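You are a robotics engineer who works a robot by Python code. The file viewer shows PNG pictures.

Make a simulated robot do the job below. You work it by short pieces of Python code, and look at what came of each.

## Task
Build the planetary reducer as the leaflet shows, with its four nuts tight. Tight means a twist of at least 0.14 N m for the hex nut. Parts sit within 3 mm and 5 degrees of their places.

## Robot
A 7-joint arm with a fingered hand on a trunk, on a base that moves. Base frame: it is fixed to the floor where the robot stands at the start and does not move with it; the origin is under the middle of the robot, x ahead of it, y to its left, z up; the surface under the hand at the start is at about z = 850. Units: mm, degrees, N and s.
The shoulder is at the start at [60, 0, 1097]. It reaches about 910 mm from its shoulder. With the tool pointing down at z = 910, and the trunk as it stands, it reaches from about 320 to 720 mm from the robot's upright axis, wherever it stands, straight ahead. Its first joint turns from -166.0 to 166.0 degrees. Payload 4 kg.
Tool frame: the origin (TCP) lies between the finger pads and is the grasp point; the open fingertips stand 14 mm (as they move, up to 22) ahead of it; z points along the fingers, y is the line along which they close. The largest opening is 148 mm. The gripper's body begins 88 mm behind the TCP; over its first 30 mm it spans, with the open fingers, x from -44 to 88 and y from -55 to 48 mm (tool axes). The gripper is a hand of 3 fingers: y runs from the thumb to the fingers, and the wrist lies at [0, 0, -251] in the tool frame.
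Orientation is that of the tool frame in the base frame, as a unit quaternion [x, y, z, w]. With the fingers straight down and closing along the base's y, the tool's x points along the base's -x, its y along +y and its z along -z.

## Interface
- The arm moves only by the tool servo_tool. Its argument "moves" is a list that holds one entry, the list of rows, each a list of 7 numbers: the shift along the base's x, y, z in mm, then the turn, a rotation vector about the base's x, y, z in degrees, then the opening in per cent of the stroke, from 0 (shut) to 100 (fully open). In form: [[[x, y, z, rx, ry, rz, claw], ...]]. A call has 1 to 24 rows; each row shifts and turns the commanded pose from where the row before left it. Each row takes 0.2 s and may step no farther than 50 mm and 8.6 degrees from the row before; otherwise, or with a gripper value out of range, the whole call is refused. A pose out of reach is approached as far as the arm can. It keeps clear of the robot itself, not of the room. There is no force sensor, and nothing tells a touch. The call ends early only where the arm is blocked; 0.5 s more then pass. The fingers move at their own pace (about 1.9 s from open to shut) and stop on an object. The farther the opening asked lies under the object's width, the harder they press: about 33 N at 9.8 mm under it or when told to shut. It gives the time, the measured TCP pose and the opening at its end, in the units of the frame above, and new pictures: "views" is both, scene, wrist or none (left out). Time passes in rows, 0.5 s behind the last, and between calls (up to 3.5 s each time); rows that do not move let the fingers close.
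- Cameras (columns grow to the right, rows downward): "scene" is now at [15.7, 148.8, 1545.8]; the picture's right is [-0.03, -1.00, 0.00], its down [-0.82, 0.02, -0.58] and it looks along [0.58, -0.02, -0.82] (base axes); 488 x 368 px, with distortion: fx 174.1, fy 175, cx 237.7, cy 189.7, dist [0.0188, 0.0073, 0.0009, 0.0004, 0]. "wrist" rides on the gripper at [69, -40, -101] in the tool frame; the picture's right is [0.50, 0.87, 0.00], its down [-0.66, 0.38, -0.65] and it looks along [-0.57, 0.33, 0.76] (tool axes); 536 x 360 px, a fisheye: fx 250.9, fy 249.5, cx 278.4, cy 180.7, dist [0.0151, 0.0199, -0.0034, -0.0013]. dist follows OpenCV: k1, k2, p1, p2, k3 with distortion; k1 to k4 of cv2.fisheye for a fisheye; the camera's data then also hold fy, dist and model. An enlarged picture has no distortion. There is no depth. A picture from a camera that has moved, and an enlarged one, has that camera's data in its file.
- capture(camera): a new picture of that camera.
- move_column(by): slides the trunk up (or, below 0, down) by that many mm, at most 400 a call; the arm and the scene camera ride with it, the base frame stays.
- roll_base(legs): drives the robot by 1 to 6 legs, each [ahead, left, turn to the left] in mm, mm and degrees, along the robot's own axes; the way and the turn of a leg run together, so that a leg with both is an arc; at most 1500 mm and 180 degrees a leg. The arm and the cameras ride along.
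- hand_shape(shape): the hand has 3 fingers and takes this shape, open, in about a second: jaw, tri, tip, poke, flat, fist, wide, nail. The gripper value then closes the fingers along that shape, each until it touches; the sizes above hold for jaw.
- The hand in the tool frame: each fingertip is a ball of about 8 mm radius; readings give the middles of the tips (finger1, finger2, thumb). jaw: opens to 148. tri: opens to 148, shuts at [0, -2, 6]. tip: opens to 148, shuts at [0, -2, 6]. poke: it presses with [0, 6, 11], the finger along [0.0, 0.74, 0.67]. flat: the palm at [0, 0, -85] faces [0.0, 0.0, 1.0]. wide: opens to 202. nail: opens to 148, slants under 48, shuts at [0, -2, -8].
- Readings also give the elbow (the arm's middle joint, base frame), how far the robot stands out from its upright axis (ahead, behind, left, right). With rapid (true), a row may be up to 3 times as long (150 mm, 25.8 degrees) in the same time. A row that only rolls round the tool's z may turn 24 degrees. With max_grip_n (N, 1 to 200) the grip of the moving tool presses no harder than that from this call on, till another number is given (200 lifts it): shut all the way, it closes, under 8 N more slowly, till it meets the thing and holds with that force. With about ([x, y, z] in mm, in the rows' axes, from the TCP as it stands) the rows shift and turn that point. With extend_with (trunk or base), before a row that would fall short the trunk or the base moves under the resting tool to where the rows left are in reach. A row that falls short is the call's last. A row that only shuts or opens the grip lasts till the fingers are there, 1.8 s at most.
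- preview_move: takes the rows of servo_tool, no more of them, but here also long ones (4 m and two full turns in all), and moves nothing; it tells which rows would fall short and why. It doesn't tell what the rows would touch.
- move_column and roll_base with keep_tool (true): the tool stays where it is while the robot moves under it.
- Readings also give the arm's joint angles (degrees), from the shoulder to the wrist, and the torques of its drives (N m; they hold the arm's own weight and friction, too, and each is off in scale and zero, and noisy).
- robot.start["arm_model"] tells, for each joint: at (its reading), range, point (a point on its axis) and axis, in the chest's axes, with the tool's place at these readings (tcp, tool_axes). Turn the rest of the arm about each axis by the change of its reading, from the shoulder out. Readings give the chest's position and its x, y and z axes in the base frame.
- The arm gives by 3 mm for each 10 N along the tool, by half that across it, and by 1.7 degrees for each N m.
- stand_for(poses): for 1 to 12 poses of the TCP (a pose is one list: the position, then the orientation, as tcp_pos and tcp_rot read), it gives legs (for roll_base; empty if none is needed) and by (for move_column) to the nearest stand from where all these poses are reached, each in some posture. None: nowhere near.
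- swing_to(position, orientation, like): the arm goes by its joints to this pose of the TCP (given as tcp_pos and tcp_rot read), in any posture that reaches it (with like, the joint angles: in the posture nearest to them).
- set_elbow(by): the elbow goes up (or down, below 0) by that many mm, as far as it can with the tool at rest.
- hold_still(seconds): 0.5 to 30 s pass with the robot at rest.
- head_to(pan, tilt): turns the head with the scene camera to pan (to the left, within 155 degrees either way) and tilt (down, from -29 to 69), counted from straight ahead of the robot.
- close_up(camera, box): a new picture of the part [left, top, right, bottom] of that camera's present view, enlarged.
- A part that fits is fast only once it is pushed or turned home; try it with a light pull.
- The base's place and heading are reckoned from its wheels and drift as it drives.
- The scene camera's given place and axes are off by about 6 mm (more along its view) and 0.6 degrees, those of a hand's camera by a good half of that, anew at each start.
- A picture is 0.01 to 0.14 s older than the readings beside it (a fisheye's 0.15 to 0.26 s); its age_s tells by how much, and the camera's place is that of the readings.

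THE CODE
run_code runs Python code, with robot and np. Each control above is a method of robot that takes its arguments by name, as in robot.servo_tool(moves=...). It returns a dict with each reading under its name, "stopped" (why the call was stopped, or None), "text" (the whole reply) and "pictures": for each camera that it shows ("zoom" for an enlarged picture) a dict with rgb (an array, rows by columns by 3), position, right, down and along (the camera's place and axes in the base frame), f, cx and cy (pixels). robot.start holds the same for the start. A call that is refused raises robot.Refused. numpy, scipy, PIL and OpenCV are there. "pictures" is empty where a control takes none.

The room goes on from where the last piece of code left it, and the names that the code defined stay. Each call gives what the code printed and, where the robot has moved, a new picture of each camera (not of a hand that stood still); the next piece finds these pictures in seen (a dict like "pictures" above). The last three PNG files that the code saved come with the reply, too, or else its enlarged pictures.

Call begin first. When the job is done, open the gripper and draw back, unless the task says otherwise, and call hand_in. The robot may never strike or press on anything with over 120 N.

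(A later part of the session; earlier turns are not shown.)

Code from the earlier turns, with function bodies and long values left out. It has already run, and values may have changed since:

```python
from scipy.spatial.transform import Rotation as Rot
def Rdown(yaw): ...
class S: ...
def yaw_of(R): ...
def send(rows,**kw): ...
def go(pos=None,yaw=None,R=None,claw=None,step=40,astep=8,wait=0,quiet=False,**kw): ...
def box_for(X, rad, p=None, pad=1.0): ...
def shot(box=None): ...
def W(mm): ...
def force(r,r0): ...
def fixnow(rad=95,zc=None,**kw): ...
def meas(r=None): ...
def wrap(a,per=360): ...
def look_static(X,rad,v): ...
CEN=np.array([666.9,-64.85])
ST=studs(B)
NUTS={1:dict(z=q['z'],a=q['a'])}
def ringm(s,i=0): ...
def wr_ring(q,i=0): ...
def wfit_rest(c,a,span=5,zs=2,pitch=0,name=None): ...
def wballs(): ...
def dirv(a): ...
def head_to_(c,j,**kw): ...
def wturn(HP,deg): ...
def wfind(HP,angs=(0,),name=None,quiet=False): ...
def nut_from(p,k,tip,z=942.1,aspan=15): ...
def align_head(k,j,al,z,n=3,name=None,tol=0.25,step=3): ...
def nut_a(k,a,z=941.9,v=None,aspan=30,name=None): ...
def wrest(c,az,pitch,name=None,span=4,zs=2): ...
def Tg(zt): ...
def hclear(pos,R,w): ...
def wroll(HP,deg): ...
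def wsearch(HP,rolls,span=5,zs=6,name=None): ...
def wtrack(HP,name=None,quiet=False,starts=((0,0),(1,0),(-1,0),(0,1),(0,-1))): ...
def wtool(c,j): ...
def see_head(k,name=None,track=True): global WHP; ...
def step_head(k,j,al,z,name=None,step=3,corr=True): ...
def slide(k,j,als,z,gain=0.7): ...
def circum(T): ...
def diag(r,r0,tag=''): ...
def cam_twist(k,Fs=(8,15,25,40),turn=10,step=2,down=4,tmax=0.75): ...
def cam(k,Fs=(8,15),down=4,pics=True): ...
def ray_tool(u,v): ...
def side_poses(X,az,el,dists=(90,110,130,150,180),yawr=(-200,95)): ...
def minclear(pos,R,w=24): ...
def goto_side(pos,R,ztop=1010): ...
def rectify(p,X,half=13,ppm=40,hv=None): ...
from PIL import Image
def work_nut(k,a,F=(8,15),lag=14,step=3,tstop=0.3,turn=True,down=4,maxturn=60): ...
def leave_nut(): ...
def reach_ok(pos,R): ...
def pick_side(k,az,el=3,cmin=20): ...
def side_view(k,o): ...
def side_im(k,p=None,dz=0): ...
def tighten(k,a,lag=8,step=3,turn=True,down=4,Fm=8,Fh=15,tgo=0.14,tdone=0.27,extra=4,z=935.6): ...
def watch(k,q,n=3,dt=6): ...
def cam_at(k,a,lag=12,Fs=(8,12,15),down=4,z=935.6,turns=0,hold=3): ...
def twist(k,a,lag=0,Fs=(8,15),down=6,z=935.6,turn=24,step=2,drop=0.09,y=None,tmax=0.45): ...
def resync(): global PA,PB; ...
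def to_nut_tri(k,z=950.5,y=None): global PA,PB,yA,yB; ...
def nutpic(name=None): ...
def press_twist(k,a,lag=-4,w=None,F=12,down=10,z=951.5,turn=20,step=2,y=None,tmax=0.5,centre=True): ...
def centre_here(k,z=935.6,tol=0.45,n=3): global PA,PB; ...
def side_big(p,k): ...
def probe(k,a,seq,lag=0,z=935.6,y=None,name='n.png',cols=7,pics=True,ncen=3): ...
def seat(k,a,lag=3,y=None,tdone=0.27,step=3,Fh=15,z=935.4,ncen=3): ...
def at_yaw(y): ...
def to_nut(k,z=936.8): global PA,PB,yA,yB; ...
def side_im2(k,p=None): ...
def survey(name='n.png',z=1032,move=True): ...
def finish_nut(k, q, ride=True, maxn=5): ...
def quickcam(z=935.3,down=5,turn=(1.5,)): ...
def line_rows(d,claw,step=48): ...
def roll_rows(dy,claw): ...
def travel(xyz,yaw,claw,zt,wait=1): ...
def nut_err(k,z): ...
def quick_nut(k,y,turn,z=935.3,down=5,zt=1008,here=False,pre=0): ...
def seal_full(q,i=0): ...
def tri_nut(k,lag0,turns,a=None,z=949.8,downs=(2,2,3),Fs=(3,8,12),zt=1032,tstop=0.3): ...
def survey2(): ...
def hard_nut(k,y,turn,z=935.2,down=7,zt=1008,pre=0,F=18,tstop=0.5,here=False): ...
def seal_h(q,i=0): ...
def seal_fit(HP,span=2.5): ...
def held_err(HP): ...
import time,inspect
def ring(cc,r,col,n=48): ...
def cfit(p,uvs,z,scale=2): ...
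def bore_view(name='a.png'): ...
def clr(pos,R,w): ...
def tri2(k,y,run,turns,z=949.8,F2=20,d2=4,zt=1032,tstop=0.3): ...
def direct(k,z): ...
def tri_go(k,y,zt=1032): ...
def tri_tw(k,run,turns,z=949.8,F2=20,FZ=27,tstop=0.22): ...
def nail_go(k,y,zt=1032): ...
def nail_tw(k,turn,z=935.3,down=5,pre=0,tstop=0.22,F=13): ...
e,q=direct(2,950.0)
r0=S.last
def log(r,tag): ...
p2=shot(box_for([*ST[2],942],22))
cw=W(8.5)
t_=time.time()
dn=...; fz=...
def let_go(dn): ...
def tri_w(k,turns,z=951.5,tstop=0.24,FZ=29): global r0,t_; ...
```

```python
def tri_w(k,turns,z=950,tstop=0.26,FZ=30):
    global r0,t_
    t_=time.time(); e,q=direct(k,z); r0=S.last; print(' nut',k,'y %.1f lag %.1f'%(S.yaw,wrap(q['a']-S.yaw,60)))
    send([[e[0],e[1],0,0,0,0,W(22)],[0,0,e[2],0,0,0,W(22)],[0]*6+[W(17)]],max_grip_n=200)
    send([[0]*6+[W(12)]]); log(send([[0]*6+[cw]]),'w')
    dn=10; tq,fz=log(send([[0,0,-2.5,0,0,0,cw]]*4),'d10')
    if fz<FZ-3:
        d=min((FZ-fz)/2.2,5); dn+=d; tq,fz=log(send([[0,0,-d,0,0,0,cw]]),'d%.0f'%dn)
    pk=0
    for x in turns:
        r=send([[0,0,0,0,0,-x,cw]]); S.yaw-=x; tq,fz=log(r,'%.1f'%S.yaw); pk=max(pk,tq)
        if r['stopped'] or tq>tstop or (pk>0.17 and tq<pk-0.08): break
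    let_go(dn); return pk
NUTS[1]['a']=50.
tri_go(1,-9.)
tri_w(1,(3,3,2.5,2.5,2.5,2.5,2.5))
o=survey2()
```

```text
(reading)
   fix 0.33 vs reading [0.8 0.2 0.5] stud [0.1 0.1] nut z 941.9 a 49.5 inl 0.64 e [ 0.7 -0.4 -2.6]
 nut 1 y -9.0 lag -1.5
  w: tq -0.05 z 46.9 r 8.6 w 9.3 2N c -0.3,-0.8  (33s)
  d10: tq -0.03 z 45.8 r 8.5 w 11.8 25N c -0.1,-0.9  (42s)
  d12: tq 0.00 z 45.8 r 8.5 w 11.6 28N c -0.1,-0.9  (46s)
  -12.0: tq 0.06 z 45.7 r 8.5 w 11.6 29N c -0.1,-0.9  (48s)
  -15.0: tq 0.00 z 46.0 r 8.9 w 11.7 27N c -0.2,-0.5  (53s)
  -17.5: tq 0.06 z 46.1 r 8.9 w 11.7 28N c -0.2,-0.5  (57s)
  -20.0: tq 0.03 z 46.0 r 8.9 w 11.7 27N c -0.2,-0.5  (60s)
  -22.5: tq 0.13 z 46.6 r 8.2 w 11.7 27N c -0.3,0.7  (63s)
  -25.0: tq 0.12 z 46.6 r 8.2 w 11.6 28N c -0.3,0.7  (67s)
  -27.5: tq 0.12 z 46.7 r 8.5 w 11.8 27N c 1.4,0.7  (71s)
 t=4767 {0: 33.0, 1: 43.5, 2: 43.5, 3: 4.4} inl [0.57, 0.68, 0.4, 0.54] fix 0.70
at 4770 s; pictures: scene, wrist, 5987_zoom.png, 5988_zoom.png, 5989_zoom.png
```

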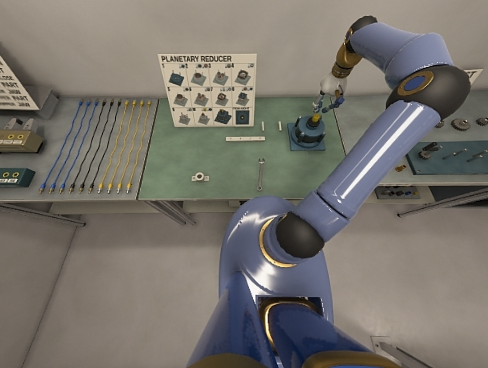

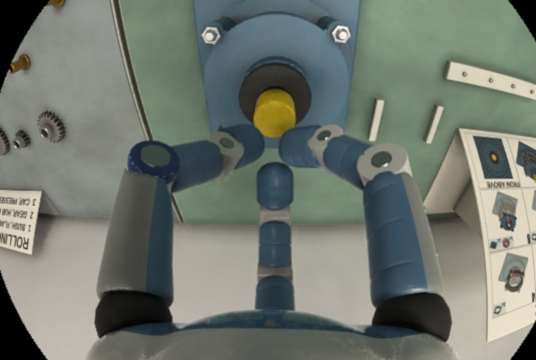

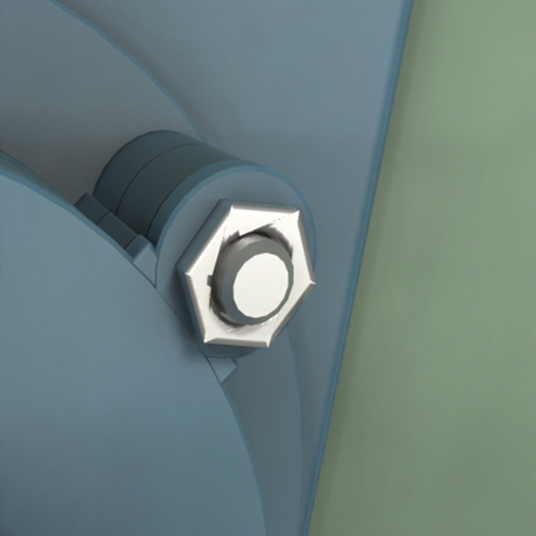

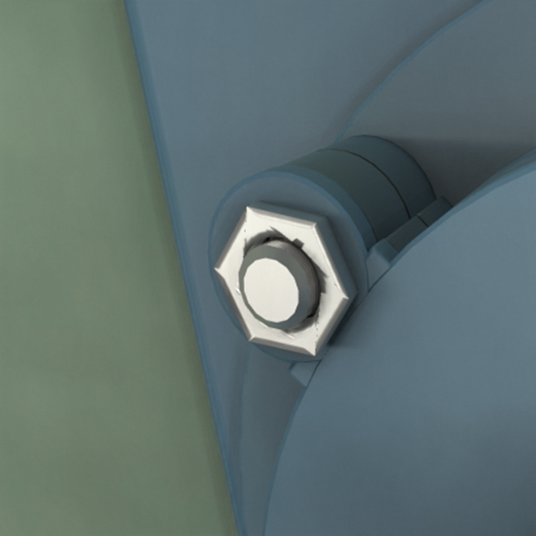

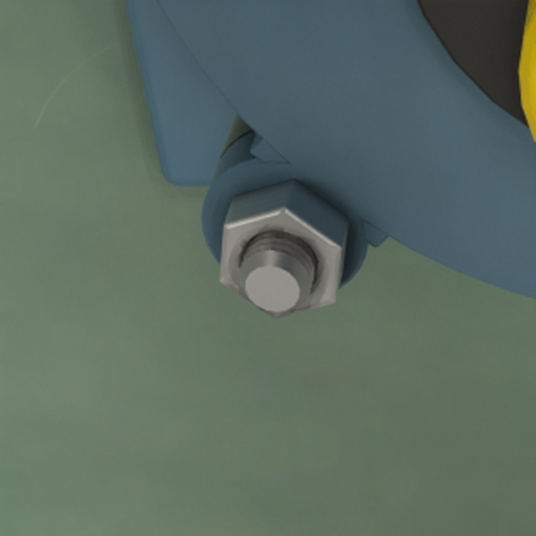

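```python
NUTS[2]['a']=36.
tri_go(1,-14.)
tri_w(1,(2.5,2.5,2.5,2.5,2.5,2.5),FZ=34,z=949.5)
o=survey2()
```

```text
fix 0.36 vs reading [ 1.5 -1.  -0.7] stud [0. 0.] nut z 941.9 a 43.5 inl 0.54 e [-0.2  1.1 -4.4]
 nut 1 y -14.0 lag -2.5
  w: tq 0.01 z 47.5 r 10.4 w 15.0 3N c 0.1,-1.5  (21s)
  d10: tq -0.05 z 47.3 r 9.0 w 15.5 25N c -0.9,-0.7  (28s)
  d14: tq -0.03 z 47.0 r 7.8 w 15.2 32N c -0.2,-0.2  (34s)
  -16.5: tq 0.06 z 47.1 r 7.9 w 15.3 33N c 0.1,-0.1  (38s)
  -19.0: tq 0.26 z 47.1 r 7.9 w 15.4 33N c 0.1,-0.1  (42s)
  -21.5: tq 0.24 z 46.1 r 8.2 w 15.8 32N c 0.4,0.2  (45s)
  -24.0: tq 0.27 z 46.6 r 8.6 w 15.7 33N c 0.2,-0.7  (48s)
 t=4784 {0: 33.3, 1: 53.4, 2: 47.2, 3: 5.3} inl [0.56, 0.3, 0.21, 0.56] fix 0.54
at 4786 s; pictures: scene, wrist, 6011_zoom.png, 6012_zoom.png, 6013_zoom.png
```

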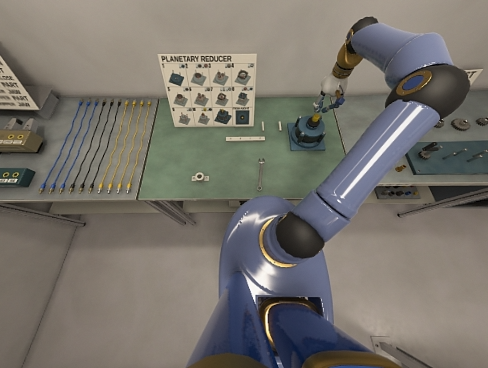

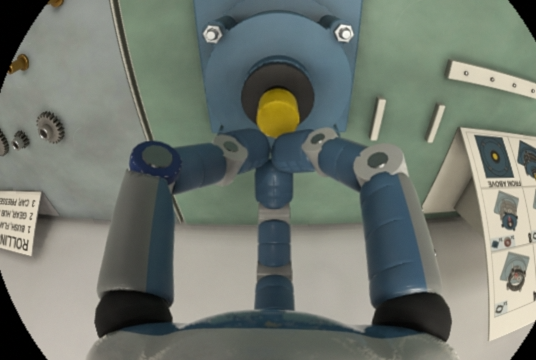

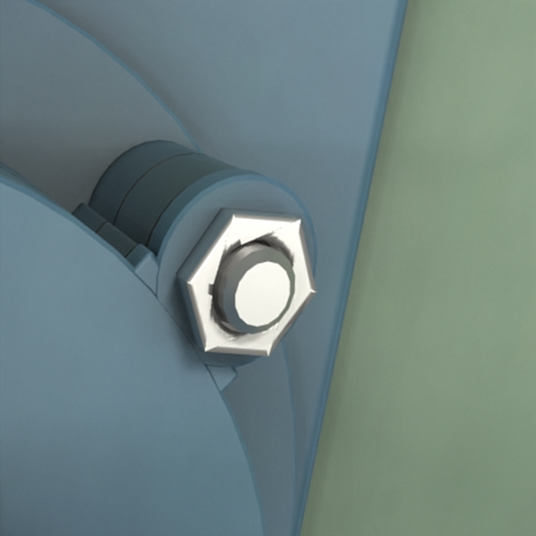

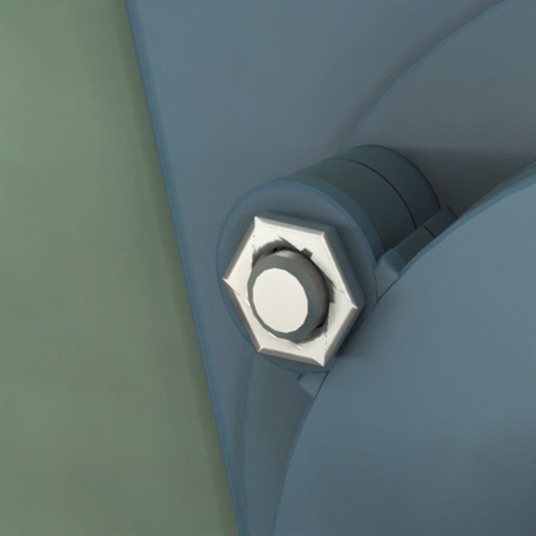

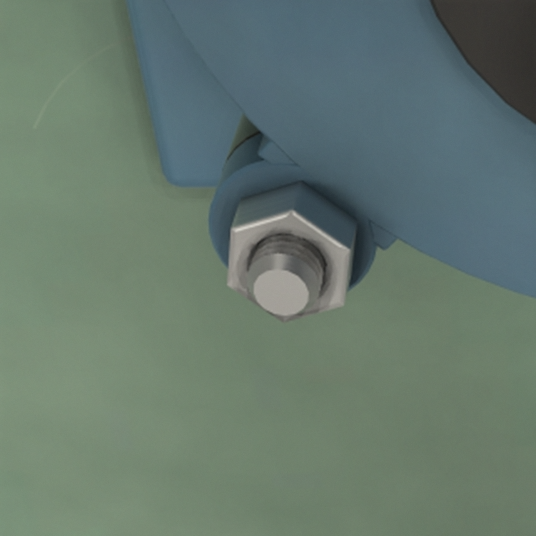

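```python
NUTS[2]['a']=36.; NUTS[1]['a']=43.5
print(S.last['gripper_width'],S.last['fingertips'])
tri_go(0,-85.)
print(S.last['gripper_width'])
tri_w(0,(2.5,2.5,3,3,3,3,3,3),FZ=34,z=949.5)
o=survey2()
```

```text
20.2 [[14.2, 8.6, 4.6], [-14.1, 8.7, 4.7], [-0.5, -18.1, 5.3]]
20.9
   fix 0.40 vs reading [-0.1 -0.6 -0.9] stud [ 0.1 -0. ] nut z 941.9 a 33.7 inl 0.67 e [ 0.  -0.  -4.9]
 nut 0 y -85.0 lag -1.3
  w: tq 0.01 z 47.0 r 8.9 w 8.0 9N c 0.1,0.3  (43s)
  d10: tq -0.04 z 47.1 r 8.9 w 10.3 35N c -0.0,0.1  (62s)
  -87.5: tq 0.05 z 47.1 r 9.2 w 10.0 24N c 0.3,0.4  (71s)
  -90.0: tq 0.08 z 47.0 r 9.2 w 9.9 24N c 0.3,0.4  (76s)
  -93.0: tq 0.05 z 46.5 r 9.0 w 9.9 23N c 0.0,0.2  (80s)
  -96.0: tq 0.03 z 46.7 r 9.2 w 9.9 23N c -0.3,0.4  (82s)
  -99.0: tq 0.04 z 46.6 r 9.2 w 9.6 23N c -0.3,0.4  (85s)
  -102.0: tq 0.07 z 46.2 r 9.4 w 9.6 23N c 0.5,0.5  (87s)
  -105.0: tq 0.03 z 45.7 r 9.4 w 10.2 23N c 0.6,0.6  (90s)
  -108.0: tq 0.07 z 46.0 r 9.8 w 8.7 24N c 1.6,1.6  (95s)
 t=4803 {0: 33.5, 1: 45.0, 2: 46.0, 3: 6.9} inl [0.56, 0.62, 0.45, 0.6] fix 0.73
at 4805 s; pictures: scene, wrist, 6038_zoom.png, 6039_zoom.png, 6040_zoom.png
```

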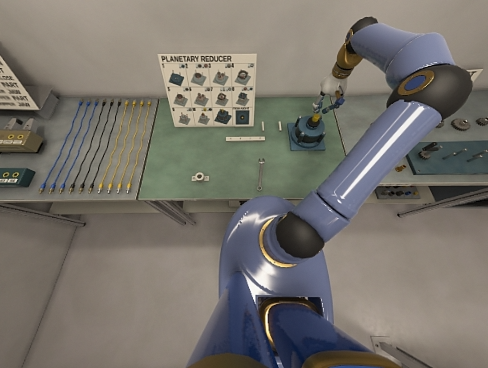

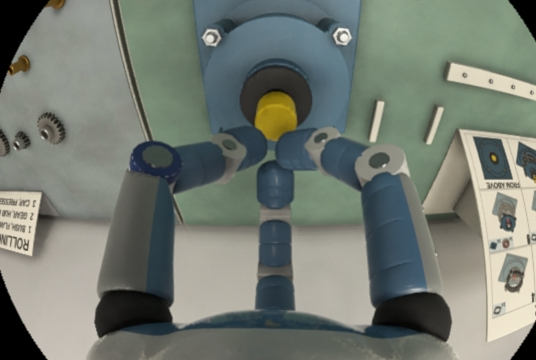

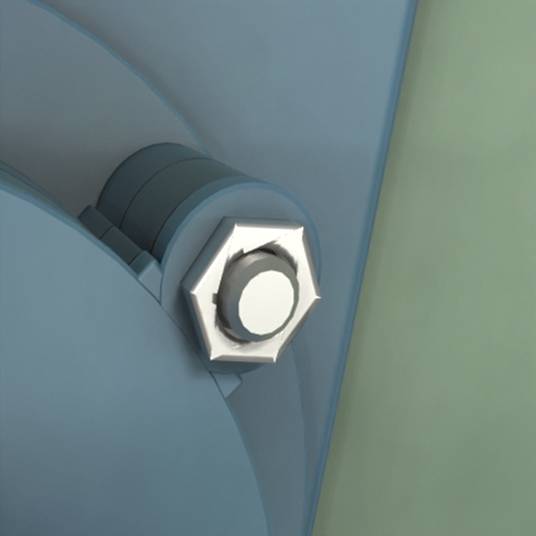

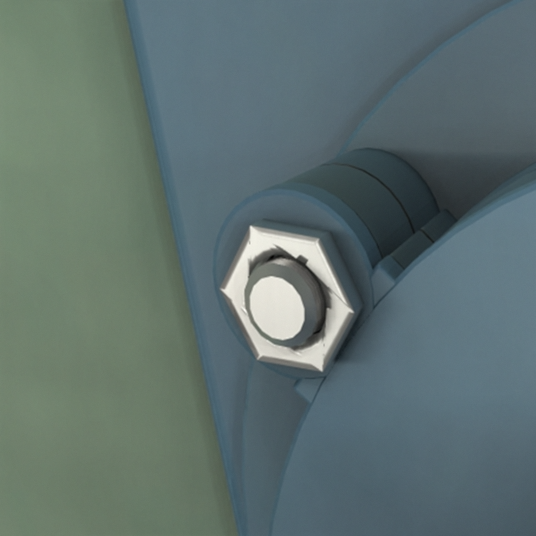

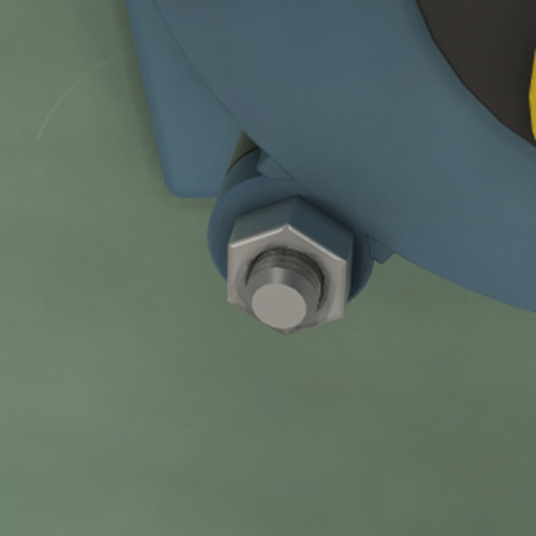

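```python
NUTS[2]['a']=36.
def tri_w(k,turns,z=950,tstop=0.25,FZ=33):
    global r0,t_,cw
    cw=W(8.5); t_=time.time(); e,q=direct(k,z); r0=S.last; print(' nut',k,'y %.1f lag %.1f'%(S.yaw,wrap(q['a']-S.yaw,60)))
    send([[e[0],e[1],0,0,0,0,W(22)],[0,0,e[2],0,0,0,W(22)],[0]*6+[W(17)]],max_grip_n=200)
    send([[0]*6+[W(12)]]); r=send([[0]*6+[cw]]); log(r,'w')
    dn=10; r=send([[0,0,-2.5,0,0,0,cw]]*4); tq,fz=log(r,'d10')
    if r['gripper_width']<13:
        cw=W(4.5); r=send([[0]*6+[cw]]); tq,fz=log(r,'w4.5')
    if fz<FZ-3:
        d=min((FZ-fz)/2.2,5); dn+=d; tq,fz=log(send([[0,0,-d,0,0,0,cw]]),'d%.0f'%dn)
    pk=0
    for x in turns:
        r=send([[0,0,0,0,0,-x,cw]]); S.yaw-=x; tq,fz=log(r,'%.1f'%S.yaw); pk=max(pk,tq)
        if r['stopped'] or tq>tstop or (pk>0.17 and tq<pk-0.08): break
    let_go(dn); return pk
tri_go(0,-85.)
tri_w(0,(2.5,2.5,2.5,3,3,3),z=950.3)
o=survey2()
```

```text
fix 0.41 vs reading [ 1.9  0.3 -0.5] stud [ 0.1 -0.1] nut z 941.9 a 34.0 inl 0.61 e [-0.   0.4 -3. ]
 nut 0 y -85.0 lag -1.0
  w: tq 0.04 z 48.8 r 9.4 w 10.9 6N c 1.8,-0.8  (24s)
  d10: tq -0.02 z 49.9 r 8.5 w 11.7 26N c 1.0,-1.7  (30s)
  w4.5: tq -0.04 z 48.7 r 8.6 w 11.8 23N c 0.7,-1.5  (34s)
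  d14: tq -0.06 z 48.6 r 9.5 w 12.7 28N c 2.2,-0.8  (39s)
  -87.5: tq 0.02 z 48.0 r 8.5 w 13.4 29N c 1.4,-1.7  (44s)
  -90.0: tq 0.01 z 47.6 r 9.3 w 13.5 27N c 1.7,-0.9  (50s)
  -92.5: tq 0.04 z 47.2 r 9.6 w 12.8 26N c 0.2,-0.5  (56s)
  -95.5: tq -0.01 z 45.6 r 9.8 w 11.5 35N c 0.2,0.8  (73s)
  -98.5: tq 0.01 z 46.0 r 9.6 w 13.5 31N c 1.0,0.6  (97s)
STOPPED stopped in row 1: the arm was blocked; the commanded pose is now the measured one
clock: 4817.6
tcp_pos: [698.8, 0.6, 951.5]
tcp_rot: [0.759, 0.651, -0.001, 0.012]
gripper_width: 9.9
shape: tri
fingertips: [[6.7, 4.0, 3.9], [-7.7, 4.2, 3.7], [-0.1, -7.7, 3.1]]
joint angles: [29.7, 57.3, 30.4, 65.2, -29.5, 63.9, 28.0]
joint torques: [0.21, -14.09, 2.07, -2.1, 0.36, 0.67, 0.09]
elbow: [396.9, -79.5, 1313.0]
joints allow a turn about the tool's z of: [180.0, -210.0]
trunk travel left (down, up): [-592.0, -2.0]
robot x, y, heading: [44.4, -54.5, 17.8]
stands out: [688.0, 341.0, 329.0, 309.0]
chest position: [44.6, -49.7, 1156.7]
chest axes: [[0.9523, 0.3052, 0.0006], [-0.3052, 0.9523, -0.0001], [-0.0006, -0.0001, 1.0]]
head pan, tilt: [0.0, 68.7]
stopped in row 1: the arm was blocked; the commanded pose is now the measured one
  -101.5: tq 0.05 z 47.9 r 8.1 w 9.9 8N c -0.6,0.4  (110s)
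 t=4823 {0: 25.0, 1: 17.9, 2: 26.1, 3: 8.5} inl [0.21, 0.26, 0.39, 0.34] fix 0.42
at 4825 s; pictures: scene, wrist, 6065_zoom.png, 6066_zoom.png, 6067_zoom.png
```

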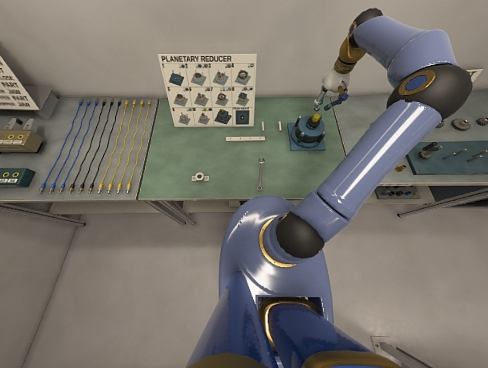

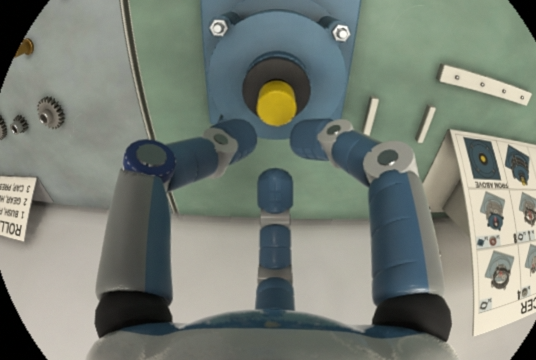

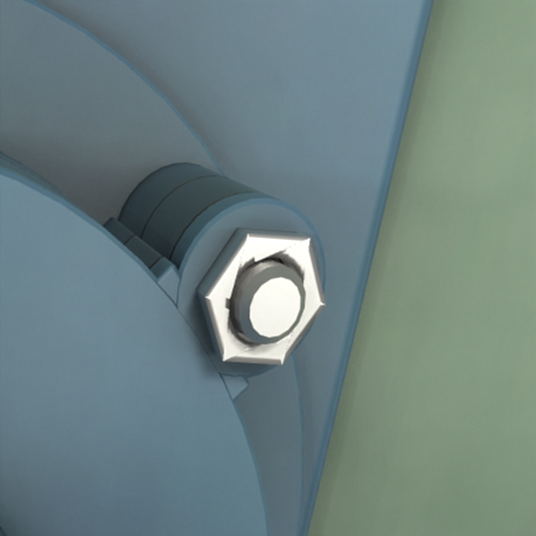

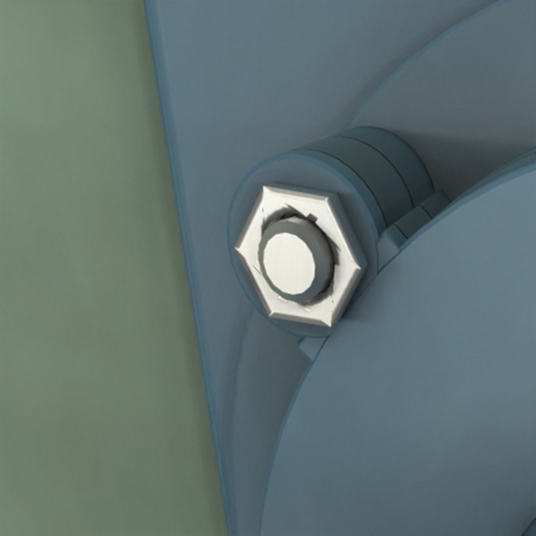

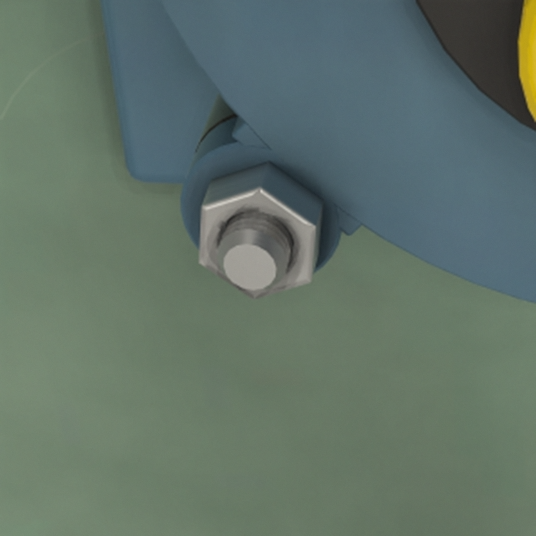

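```python
t,Rt=meas(); print(S.pos,t,S.yaw,yaw_of(Rt),np.degrees(Rot.from_matrix(Rt@Rdown(yaw_of(Rt)).T).as_rotvec()))
S.pos=t.copy(); S.R=Rt.copy(); S.yaw=float(yaw_of(Rt))
go(R=Rdown(-12.45),wait=1,quiet=True); S.yaw=-12.45
for k,a in {0:34,1:45,2:36,3:8}.items(): NUTS[k]['a']=a
travel(np.r_[CEN[:2]+4*dirv(17.55)[:2],1032],-12.45,W(22),1032,wait=0); send([[0]*6+[W(110)]]*3)
o=survey(name=None,move=False)
def four(name='n.png'):
    v=fixnow(quiet=True,zc=905,span=3.5); ims=[]
    for k in range(4):
        p=look_static([*ST[k],942],13,v); ims.append(np.asarray(p['rgb'])[::1,::1].astype(np.uint8))
    Image.fromarray(np.vstack([np.hstack(ims[:2]),np.hstack(ims[2:])])).save(name)
four(); send([[0]*6+[W(22)]]); t,Rt=meas(); print(S.pos,t,yaw_of(Rt),np.degrees(Rot.from_matrix(Rt@Rdown(yaw_of(Rt)).T).as_rotvec()))
```

```text
[ 672.6   -63.95 1045.3 ] [ 672.4   -63.85 1045.4 ] -12.45 -9.98416233218328 [ 0.49 -0.96  0.  ]
 t=4829 {0: 33.0, 1: 48.8, 2: 42.0, 3: 8.6} inl [0.59, 0.53, 0.73, 0.56] fix 0.70
[ 671.1   -62.25 1033.2 ] [ 671.    -62.25 1033.6 ] -12.17401666386399 [ 0.22 -0.14 -0.  ]
at 4831 s; pictures: scene, wrist, n.png
```

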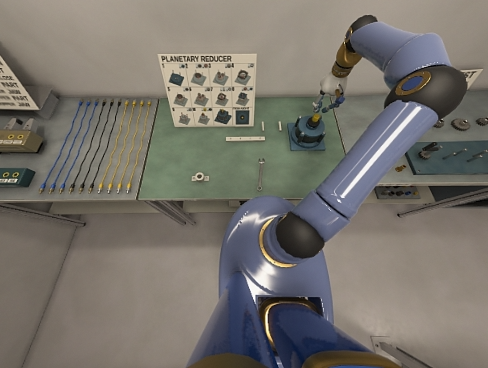

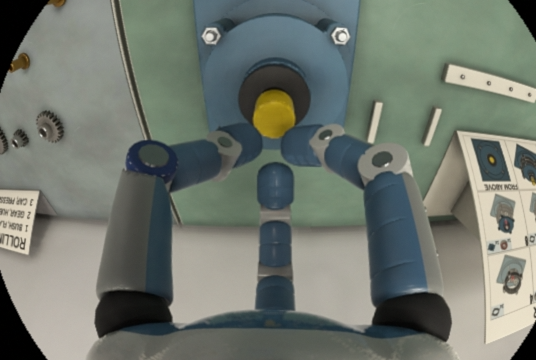

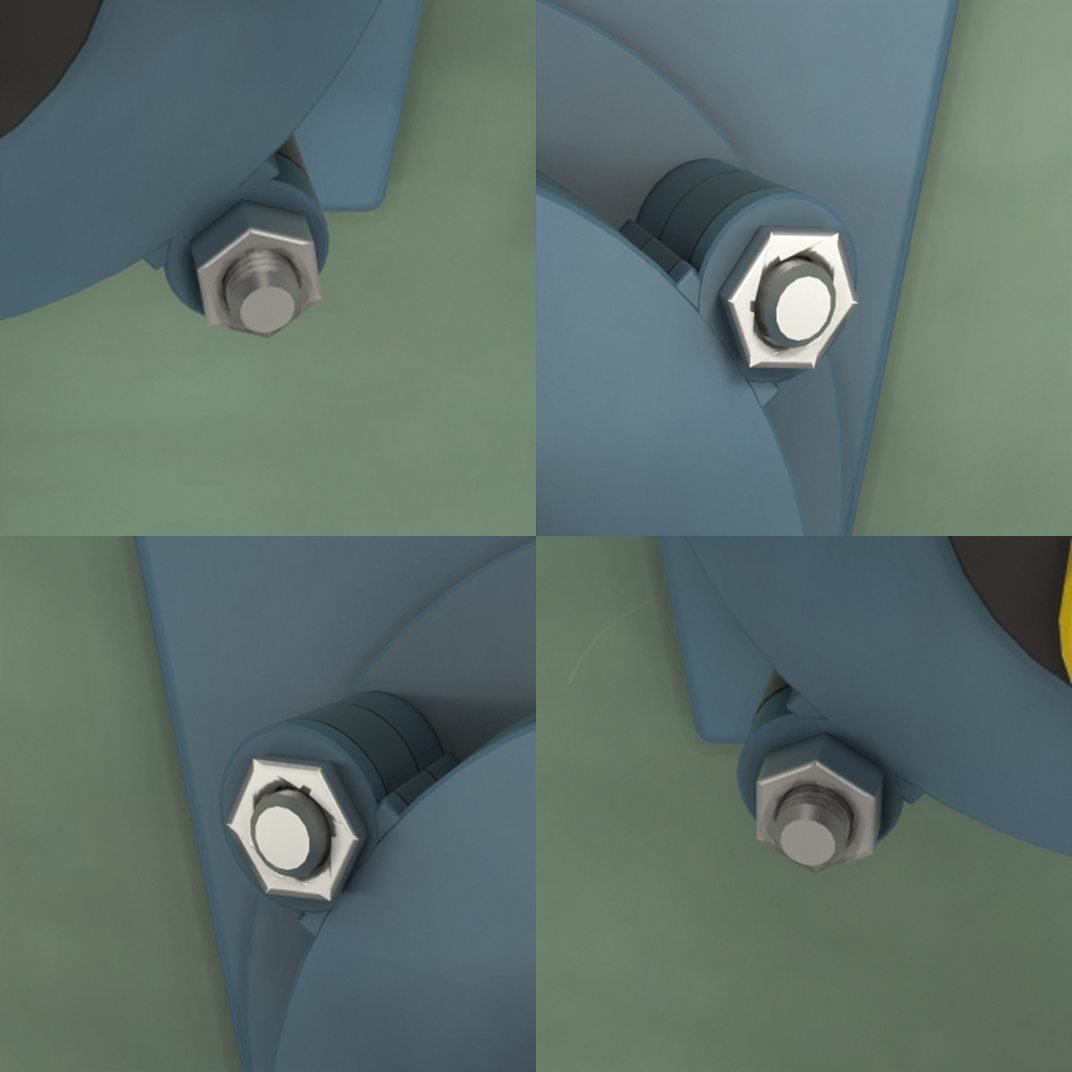

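```python
def resync_all():
    t,Rt=meas(); S.pos=t.copy(); S.R=Rt.copy(); y=float(yaw_of(Rt)); S.yaw=S.yaw+wrap(y-S.yaw,360); go(R=Rdown(S.yaw),quiet=True)
def tri_w(k,turns,z=950.6,tstop=0.23,FZ=30):
    global r0,t_,cw
    cw=W(8.5); t_=time.time()
    for i in range(3):
        e,q=direct(k,z); r0=S.last; print(' nut',k,'y %.1f lag %.1f'%(S.yaw,wrap(q['a']-S.yaw,60)))
        send([[e[0],e[1],0,0,0,0,W(22)],[0,0,e[2],0,0,0,W(22)],[0]*6+[W(17)]],max_grip_n=200)
        send([[0]*6+[W(12)]]); r=send([[0]*6+[cw]]); log(r,'w')
        if r['gripper_width']>=12.0: break
        send([[0,0,3,0,0,0,W(22)],[0]*6+[W(22)]])
    else:
        send([[0,0,12,0,0,0,W(22)]]); return 0
    dn=10; r=send([[0,0,-2.5,0,0,0,cw]]*4); tq,fz=log(r,'d10')
    if fz<FZ-3:
        d=min((FZ-fz)/2.2,4); dn+=d; r=send([[0,0,-d,0,0,0,cw]]); tq,fz=log(r,'d%.0f'%dn)
    pk=0
    for x in turns:
        if r['stopped'] or r['gripper_width']<12.5: break
        r=send([[0,0,0,0,0,-x,cw]]); S.yaw-=x; tq,fz=log(r,'%.1f'%S.yaw); pk=max(pk,tq)
        if tq>tstop or (pk>0.17 and tq<pk-0.08): break
    st=r['stopped']; let_go(dn)
    if st: resync_all()
    return pk
tri_go(2,-17.)
print(tri_w(2,(3,3,2.5,2.5,2.5,2.5,2.5)))
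o=survey2()
```

```text
fix 0.36 vs reading [ 1.1 -0.9 -0.3] stud [0.1 0.1] nut z 942.1 a 41.8 inl 0.66 e [-0.1  0.  -3.9]
 nut 2 y -17.0 lag -1.2
  w: tq 0.03 z 49.6 r 8.6 w 11.4 6N c 0.3,-0.0  (42s)
   fix 0.34 vs reading [-0.6 -1.2 -0.9] stud [0.1 0.1] nut z 942.4 a 45.0 inl 0.40 e [ 0.5  0.2 -2.9]
 nut 2 y -17.0 lag 2.0
  w: tq -0.02 z 47.8 r 9.8 w 9.7 4N c -0.3,-1.2  (103s)
   fix 0.36 vs reading [ 0.4 -0.1 -0.6] stud [0.1 0.1] nut z 942.1 a 44.2 inl 0.68 e [-0.4  0.  -2.6]
 nut 2 y -17.0 lag 1.2
  w: tq -0.06 z 48.2 r 9.4 w 7.1 7N c 0.5,-1.7  (149s)
0
 t=4851 {0: 35.3, 1: 48.4, 2: 44.9, 3: 12.1} inl [0.62, 0.66, 0.68, 0.53] fix 0.68
at 4853 s; pictures: scene, wrist, 6111_zoom.png, 6112_zoom.png, 6113_zoom.png
```

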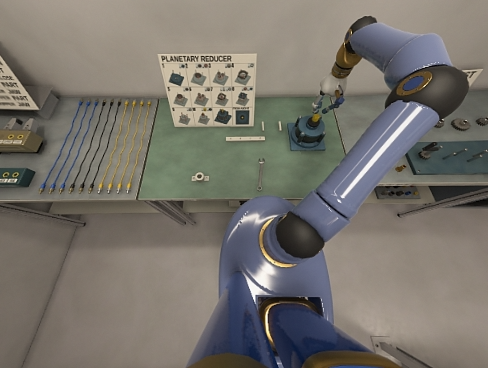

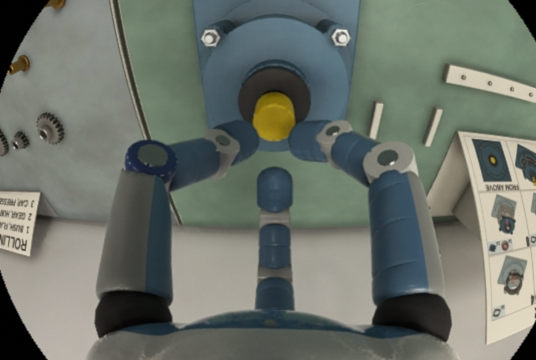

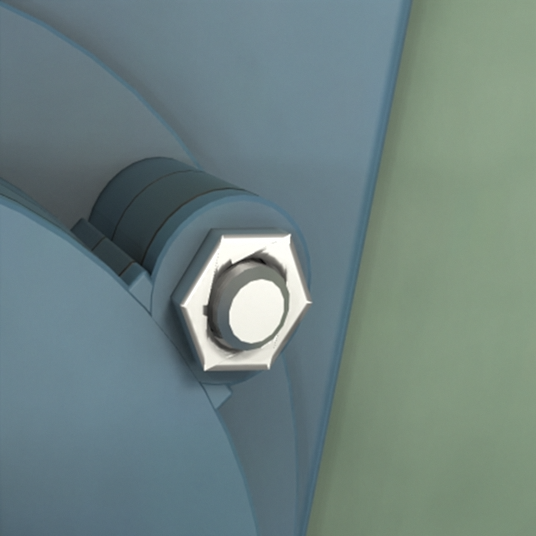

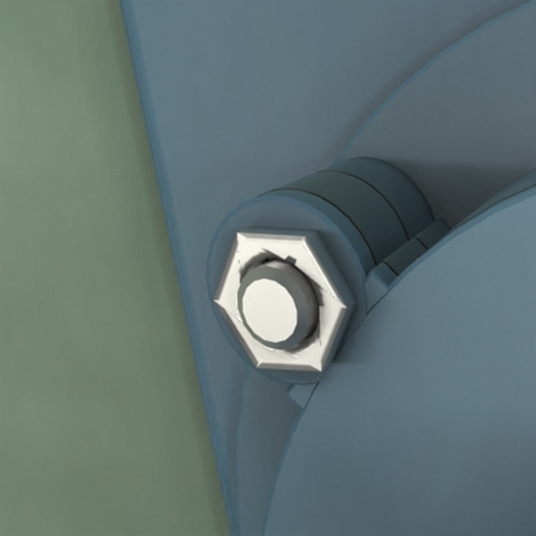

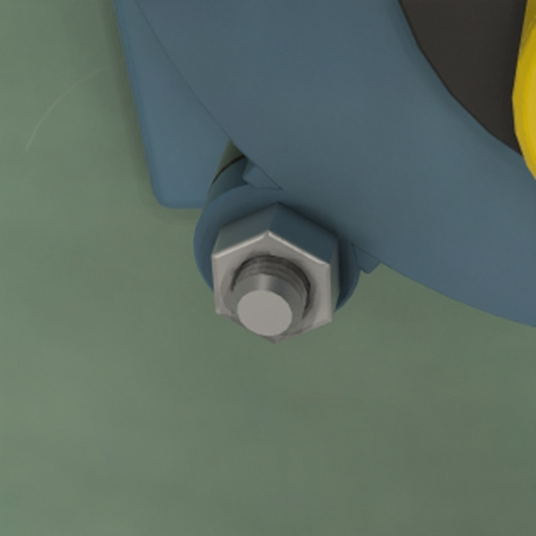

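```python
def tri_h(k,turns,z=949.7,tstop=0.23,FZ=29):
    global r0,t_,cw
    t_=time.time()
    e,q=direct(k,z); r0=S.last; print(' nut',k,'y %.1f lag %.1f'%(S.yaw,wrap(q['a']-S.yaw,60)))
    r=send([[e[0],e[1],0,0,0,0,W(22)],[0,0,e[2],0,0,0,W(22)],[0]*6+[W(22)]]+[[0]*7]*3+[[0,0,-1,0,0,0,0]]*2,max_grip_n=3); log(r,'F3')
    r=send([[0,0,-1,0,0,0,0]]*2,max_grip_n=8); tq,fz=log(r,'F8'); dn=4; cw=0
    if r['gripper_width']>=11.5:
        cw=W(r['gripper_width']-6); kw=dict(max_grip_n=200)
    else: kw=dict(max_grip_n=10)
    d=float(np.clip((FZ-fz)/2.0,2,9)); dn+=d; r=send([[0,0,-d/3,0,0,0,cw]]*3,**kw); tq,fz=log(r,'d%.0f'%dn)
    pk=0
    for x in turns:
        if r['stopped']: break
        r=send([[0,0,0,0,0,-x,cw]]); S.yaw-=x; tq,fz=log(r,'%.1f'%S.yaw); pk=max(pk,tq)
        if tq>tstop or (pk>0.17 and tq<pk-0.08) or circum(np.array(r['fingertips']))[1]<6.6: break
    st=r['stopped']; let_go(dn)
    if st: resync_all()
    return pk
tri_go(2,-14.)
print(tri_h(2,(3,3,3,2.5,2.5,2.5,2.5,2.5)))
o=survey2()
```

```text
(reading)
   fix 0.31 vs reading [ 0.2 -0.5 -0.8] stud [0.1 0.2] nut z 942.1 a 44.5 inl 0.62 e [-0.3  0.4 -3.1]
 nut 2 y -14.0 lag -1.5
  F3: tq 0.06 z 48.8 r 8.9 w 2.3 15N c -1.1,-0.5  (57s)
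  F8: tq 0.04 z 47.4 r 8.6 w 4.0 16N c -1.3,0.2  (69s)
  d10: tq 0.02 z 47.7 r 8.6 w 4.4 34N c -1.5,-0.1  (80s)
  -17.0: tq 0.12 z 47.6 r 8.4 w 4.5 30N c -2.0,-0.4  (84s)
  -20.0: tq 0.06 z 47.5 r 8.4 w 4.6 32N c -2.0,-0.4  (88s)
  -23.0: tq 0.12 z 47.5 r 8.4 w 4.9 32N c -2.0,-0.4  (93s)
  -25.5: tq 0.09 z 48.6 r 9.0 w 5.0 32N c -0.8,0.5  (97s)
  -28.0: tq 0.11 z 48.7 r 8.7 w 5.0 30N c -0.3,0.2  (102s)
  -30.5: tq 0.04 z 48.7 r 8.7 w 5.0 31N c -0.3,0.2  (106s)
  -33.0: tq 0.10 z 48.7 r 8.7 w 5.0 31N c -0.3,0.2  (112s)
  -35.5: tq 0.12 z 46.2 r 7.8 w 5.0 32N c -1.2,0.5  (117s)
0.12
 t=4873 {0: 35.7, 1: 48.9, 2: 46.6, 3: 13.8} inl [0.6, 0.64, 0.42, 0.54] fix 0.73
at 4875 s; pictures: scene, wrist, 6137_zoom.png, 6138_zoom.png, 6139_zoom.png
```

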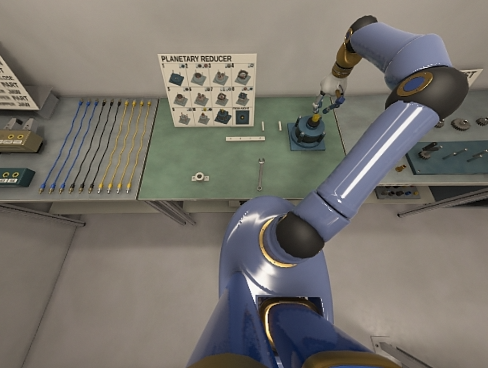

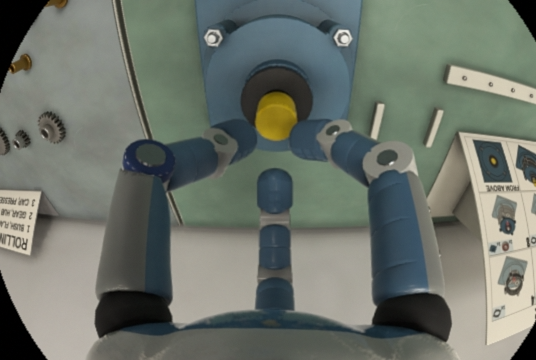

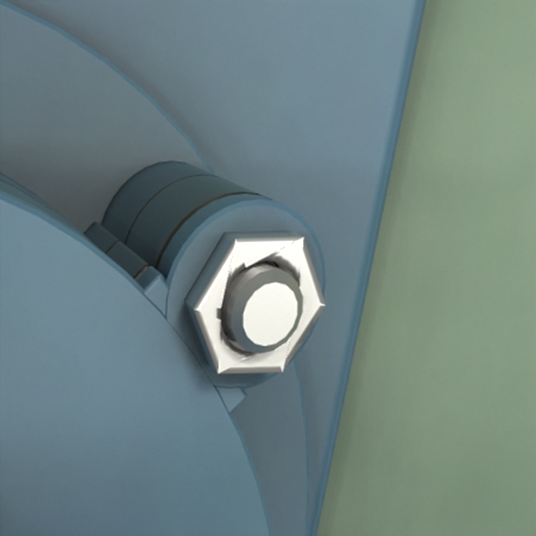

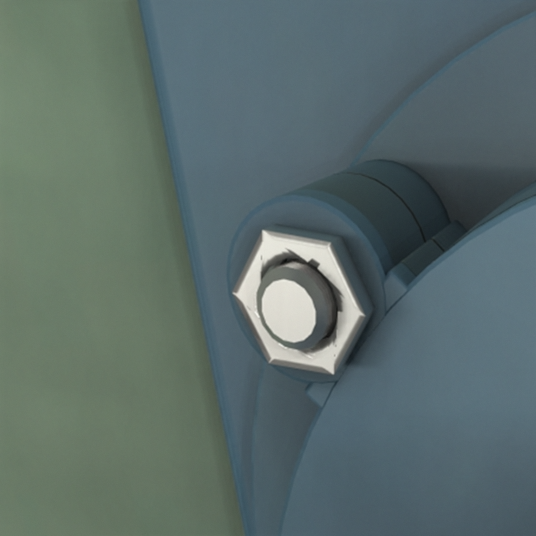

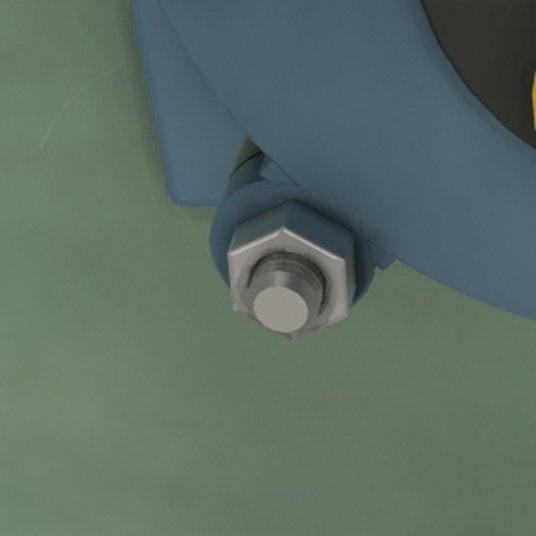

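```python
NUTS[2]['a']=36.
def tri_w(k,turns,z=949.2,tstop=0.23,FZ=30,tries=2):
    global r0,t_,cw
    cw=W(8.5); t_=time.time()
    for i in range(tries):
        e,q=direct(k,z); r0=S.last; print(' nut',k,'y %.1f lag %.1f'%(S.yaw,wrap(q['a']-S.yaw,60)))
        send([[e[0],e[1],0,0,0,0,W(22)],[0,0,e[2],0,0,0,W(22)],[0]*6+[W(17)]],max_grip_n=200)
        r=send([[0]*6+[W(12)]]); print('   w12:',r['gripper_width'],round(time.time()-t_)); r=send([[0]*6+[cw]]); log(r,'w')
        if r['gripper_width']>=12.0: break
        send([[0,0,3,0,0,0,W(22)],[0]*6+[W(22)]])
    else:
        send([[0,0,12,0,0,0,W(22)]]); return 0
    dn=10; r=send([[0,0,-2.5,0,0,0,cw]]*4); tq,fz=log(r,'d10')
    if fz<FZ-3:
        d=min((FZ-fz)/2.2,4); dn+=d; r=send([[0,0,-d,0,0,0,cw]]); tq,fz=log(r,'d%.0f'%dn)
    pk=0
    for x in turns:
        if r['stopped'] or r['gripper_width']<12.5: break
        r=send([[0,0,0,0,0,-x,cw]]); S.yaw-=x; tq,fz=log(r,'%.1f'%S.yaw); pk=max(pk,tq)
        if tq>tstop or (pk>0.17 and tq<pk-0.08): break
    st=r['stopped']; let_go(dn)
    if st: resync_all()
    return pk
tri_go(2,-22.)
print(tri_w(2,(2.5,2.5,2.5,2.5,2.5,2.5)))
```

```text
fix 0.39 vs reading [-0.1  0.2 -0.1] stud [0.1 0.1] nut z 942.4 a 40.7 inl 0.40 e [ 0.4 -0.3 -4.9]
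 nut 2 y -22.0 lag 2.7
   w12: 13.5 44
  w: tq 0.03 z 48.8 r 8.5 w 12.8 8N c -0.7,0.7  (50s)
  d10: tq 0.02 z 48.8 r 7.4 w 12.9 30N c -1.3,-0.4  (61s)
  -24.5: tq 0.11 z 48.9 r 7.4 w 12.7 30N c -1.3,-0.4  (67s)
  -27.0: tq 0.11 z 49.5 r 7.2 w 12.8 30N c -1.4,0.3  (72s)
  -29.5: tq 0.10 z 50.7 r 7.4 w 12.9 30N c -0.9,0.6  (76s)
  -32.0: tq 0.16 z 50.2 r 7.7 w 13.0 30N c -0.6,-0.8  (79s)
  -34.5: tq 0.12 z 50.2 r 8.0 w 12.9 30N c -1.0,-0.6  (84s)
  -37.0: tq 0.16 z 50.2 r 8.0 w 13.2 30N c -1.0,-0.6  (89s)
0.16
at 4886 s; pictures: scene, wrist, 6143_zoom.png, 6145_zoom.png, 6146_zoom.png
```

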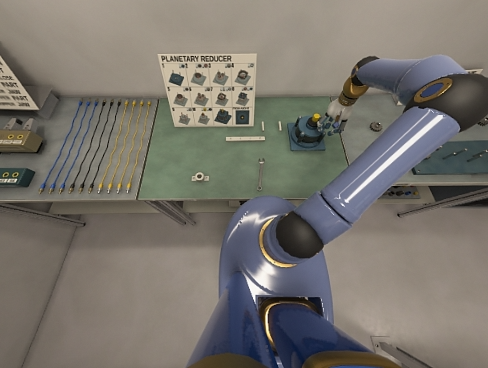

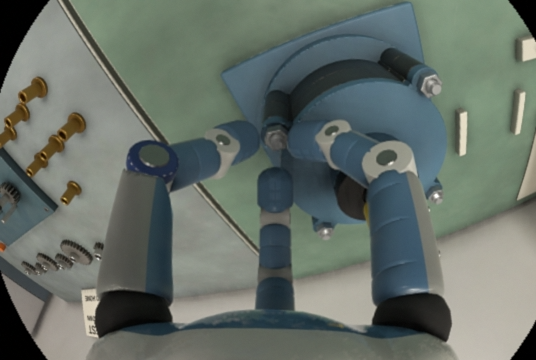

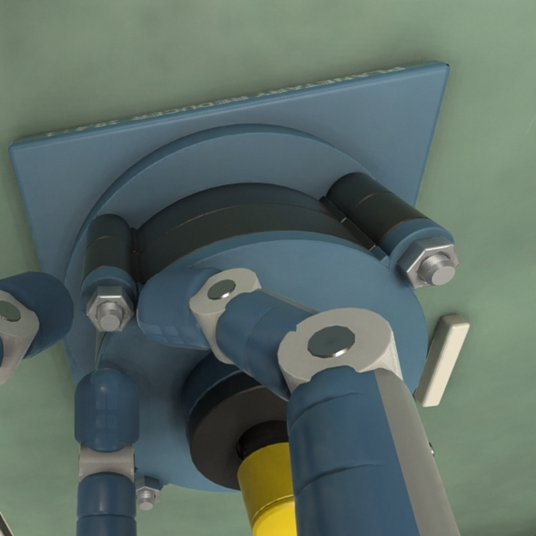

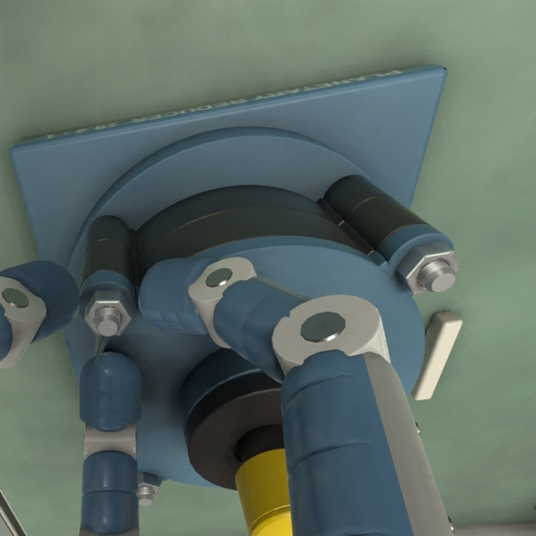

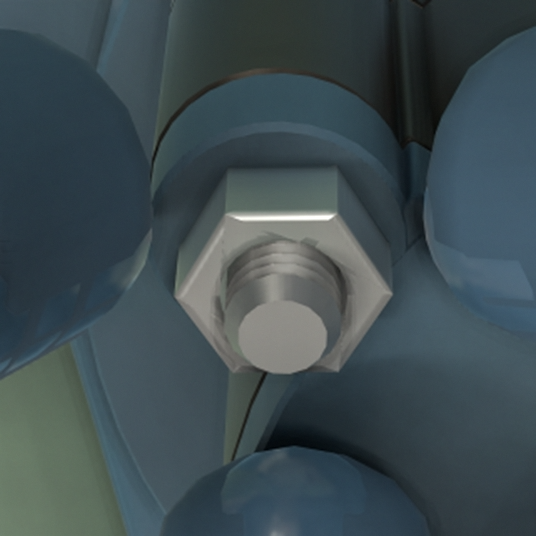

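```python
tri_go(1,-10.)
print(tri_w(1,(3,3,2.5,2.5,2.5,2.5),z=949.4,FZ=32))
```

```text
(reading)
   fix 0.33 vs reading [ 0.1  0.5 -0.1] stud [0.1 0.1] nut z 941.9 a 49.2 inl 0.71 e [-0.4  0.2 -5.6]
 nut 1 y -10.0 lag -0.8
   w12: 13.5 52
  w: tq -0.03 z 48.0 r 8.6 w 14.3 4N c -0.8,0.5  (59s)
  d10: tq -0.03 z 49.0 r 7.3 w 15.0 29N c 1.0,1.6  (68s)
  d12: tq -0.03 z 49.1 r 6.8 w 14.9 33N c 0.5,1.2  (71s)
  -13.0: tq 0.11 z 48.6 r 7.5 w 14.9 32N c 1.2,1.8  (75s)
  -16.0: tq 0.05 z 48.6 r 7.5 w 14.9 34N c 1.2,1.8  (80s)
  -18.5: tq 0.01 z 50.6 r 6.2 w 16.7 40N c -3.0,1.7  (85s)
  -21.0: tq 0.01 z 50.9 r 6.3 w 15.7 40N c -2.5,2.0  (89s)
  -23.5: tq -0.01 z 51.4 r 6.0 w 15.7 41N c -2.8,2.1  (93s)
  -26.0: tq 0.00 z 52.0 r 6.2 w 16.0 39N c -2.6,1.6  (100s)
0.10999999999999999
at 4899 s; pictures: scene, wrist, 6160_zoom.png, 6162_zoom.png, 6163_zoom.png
```

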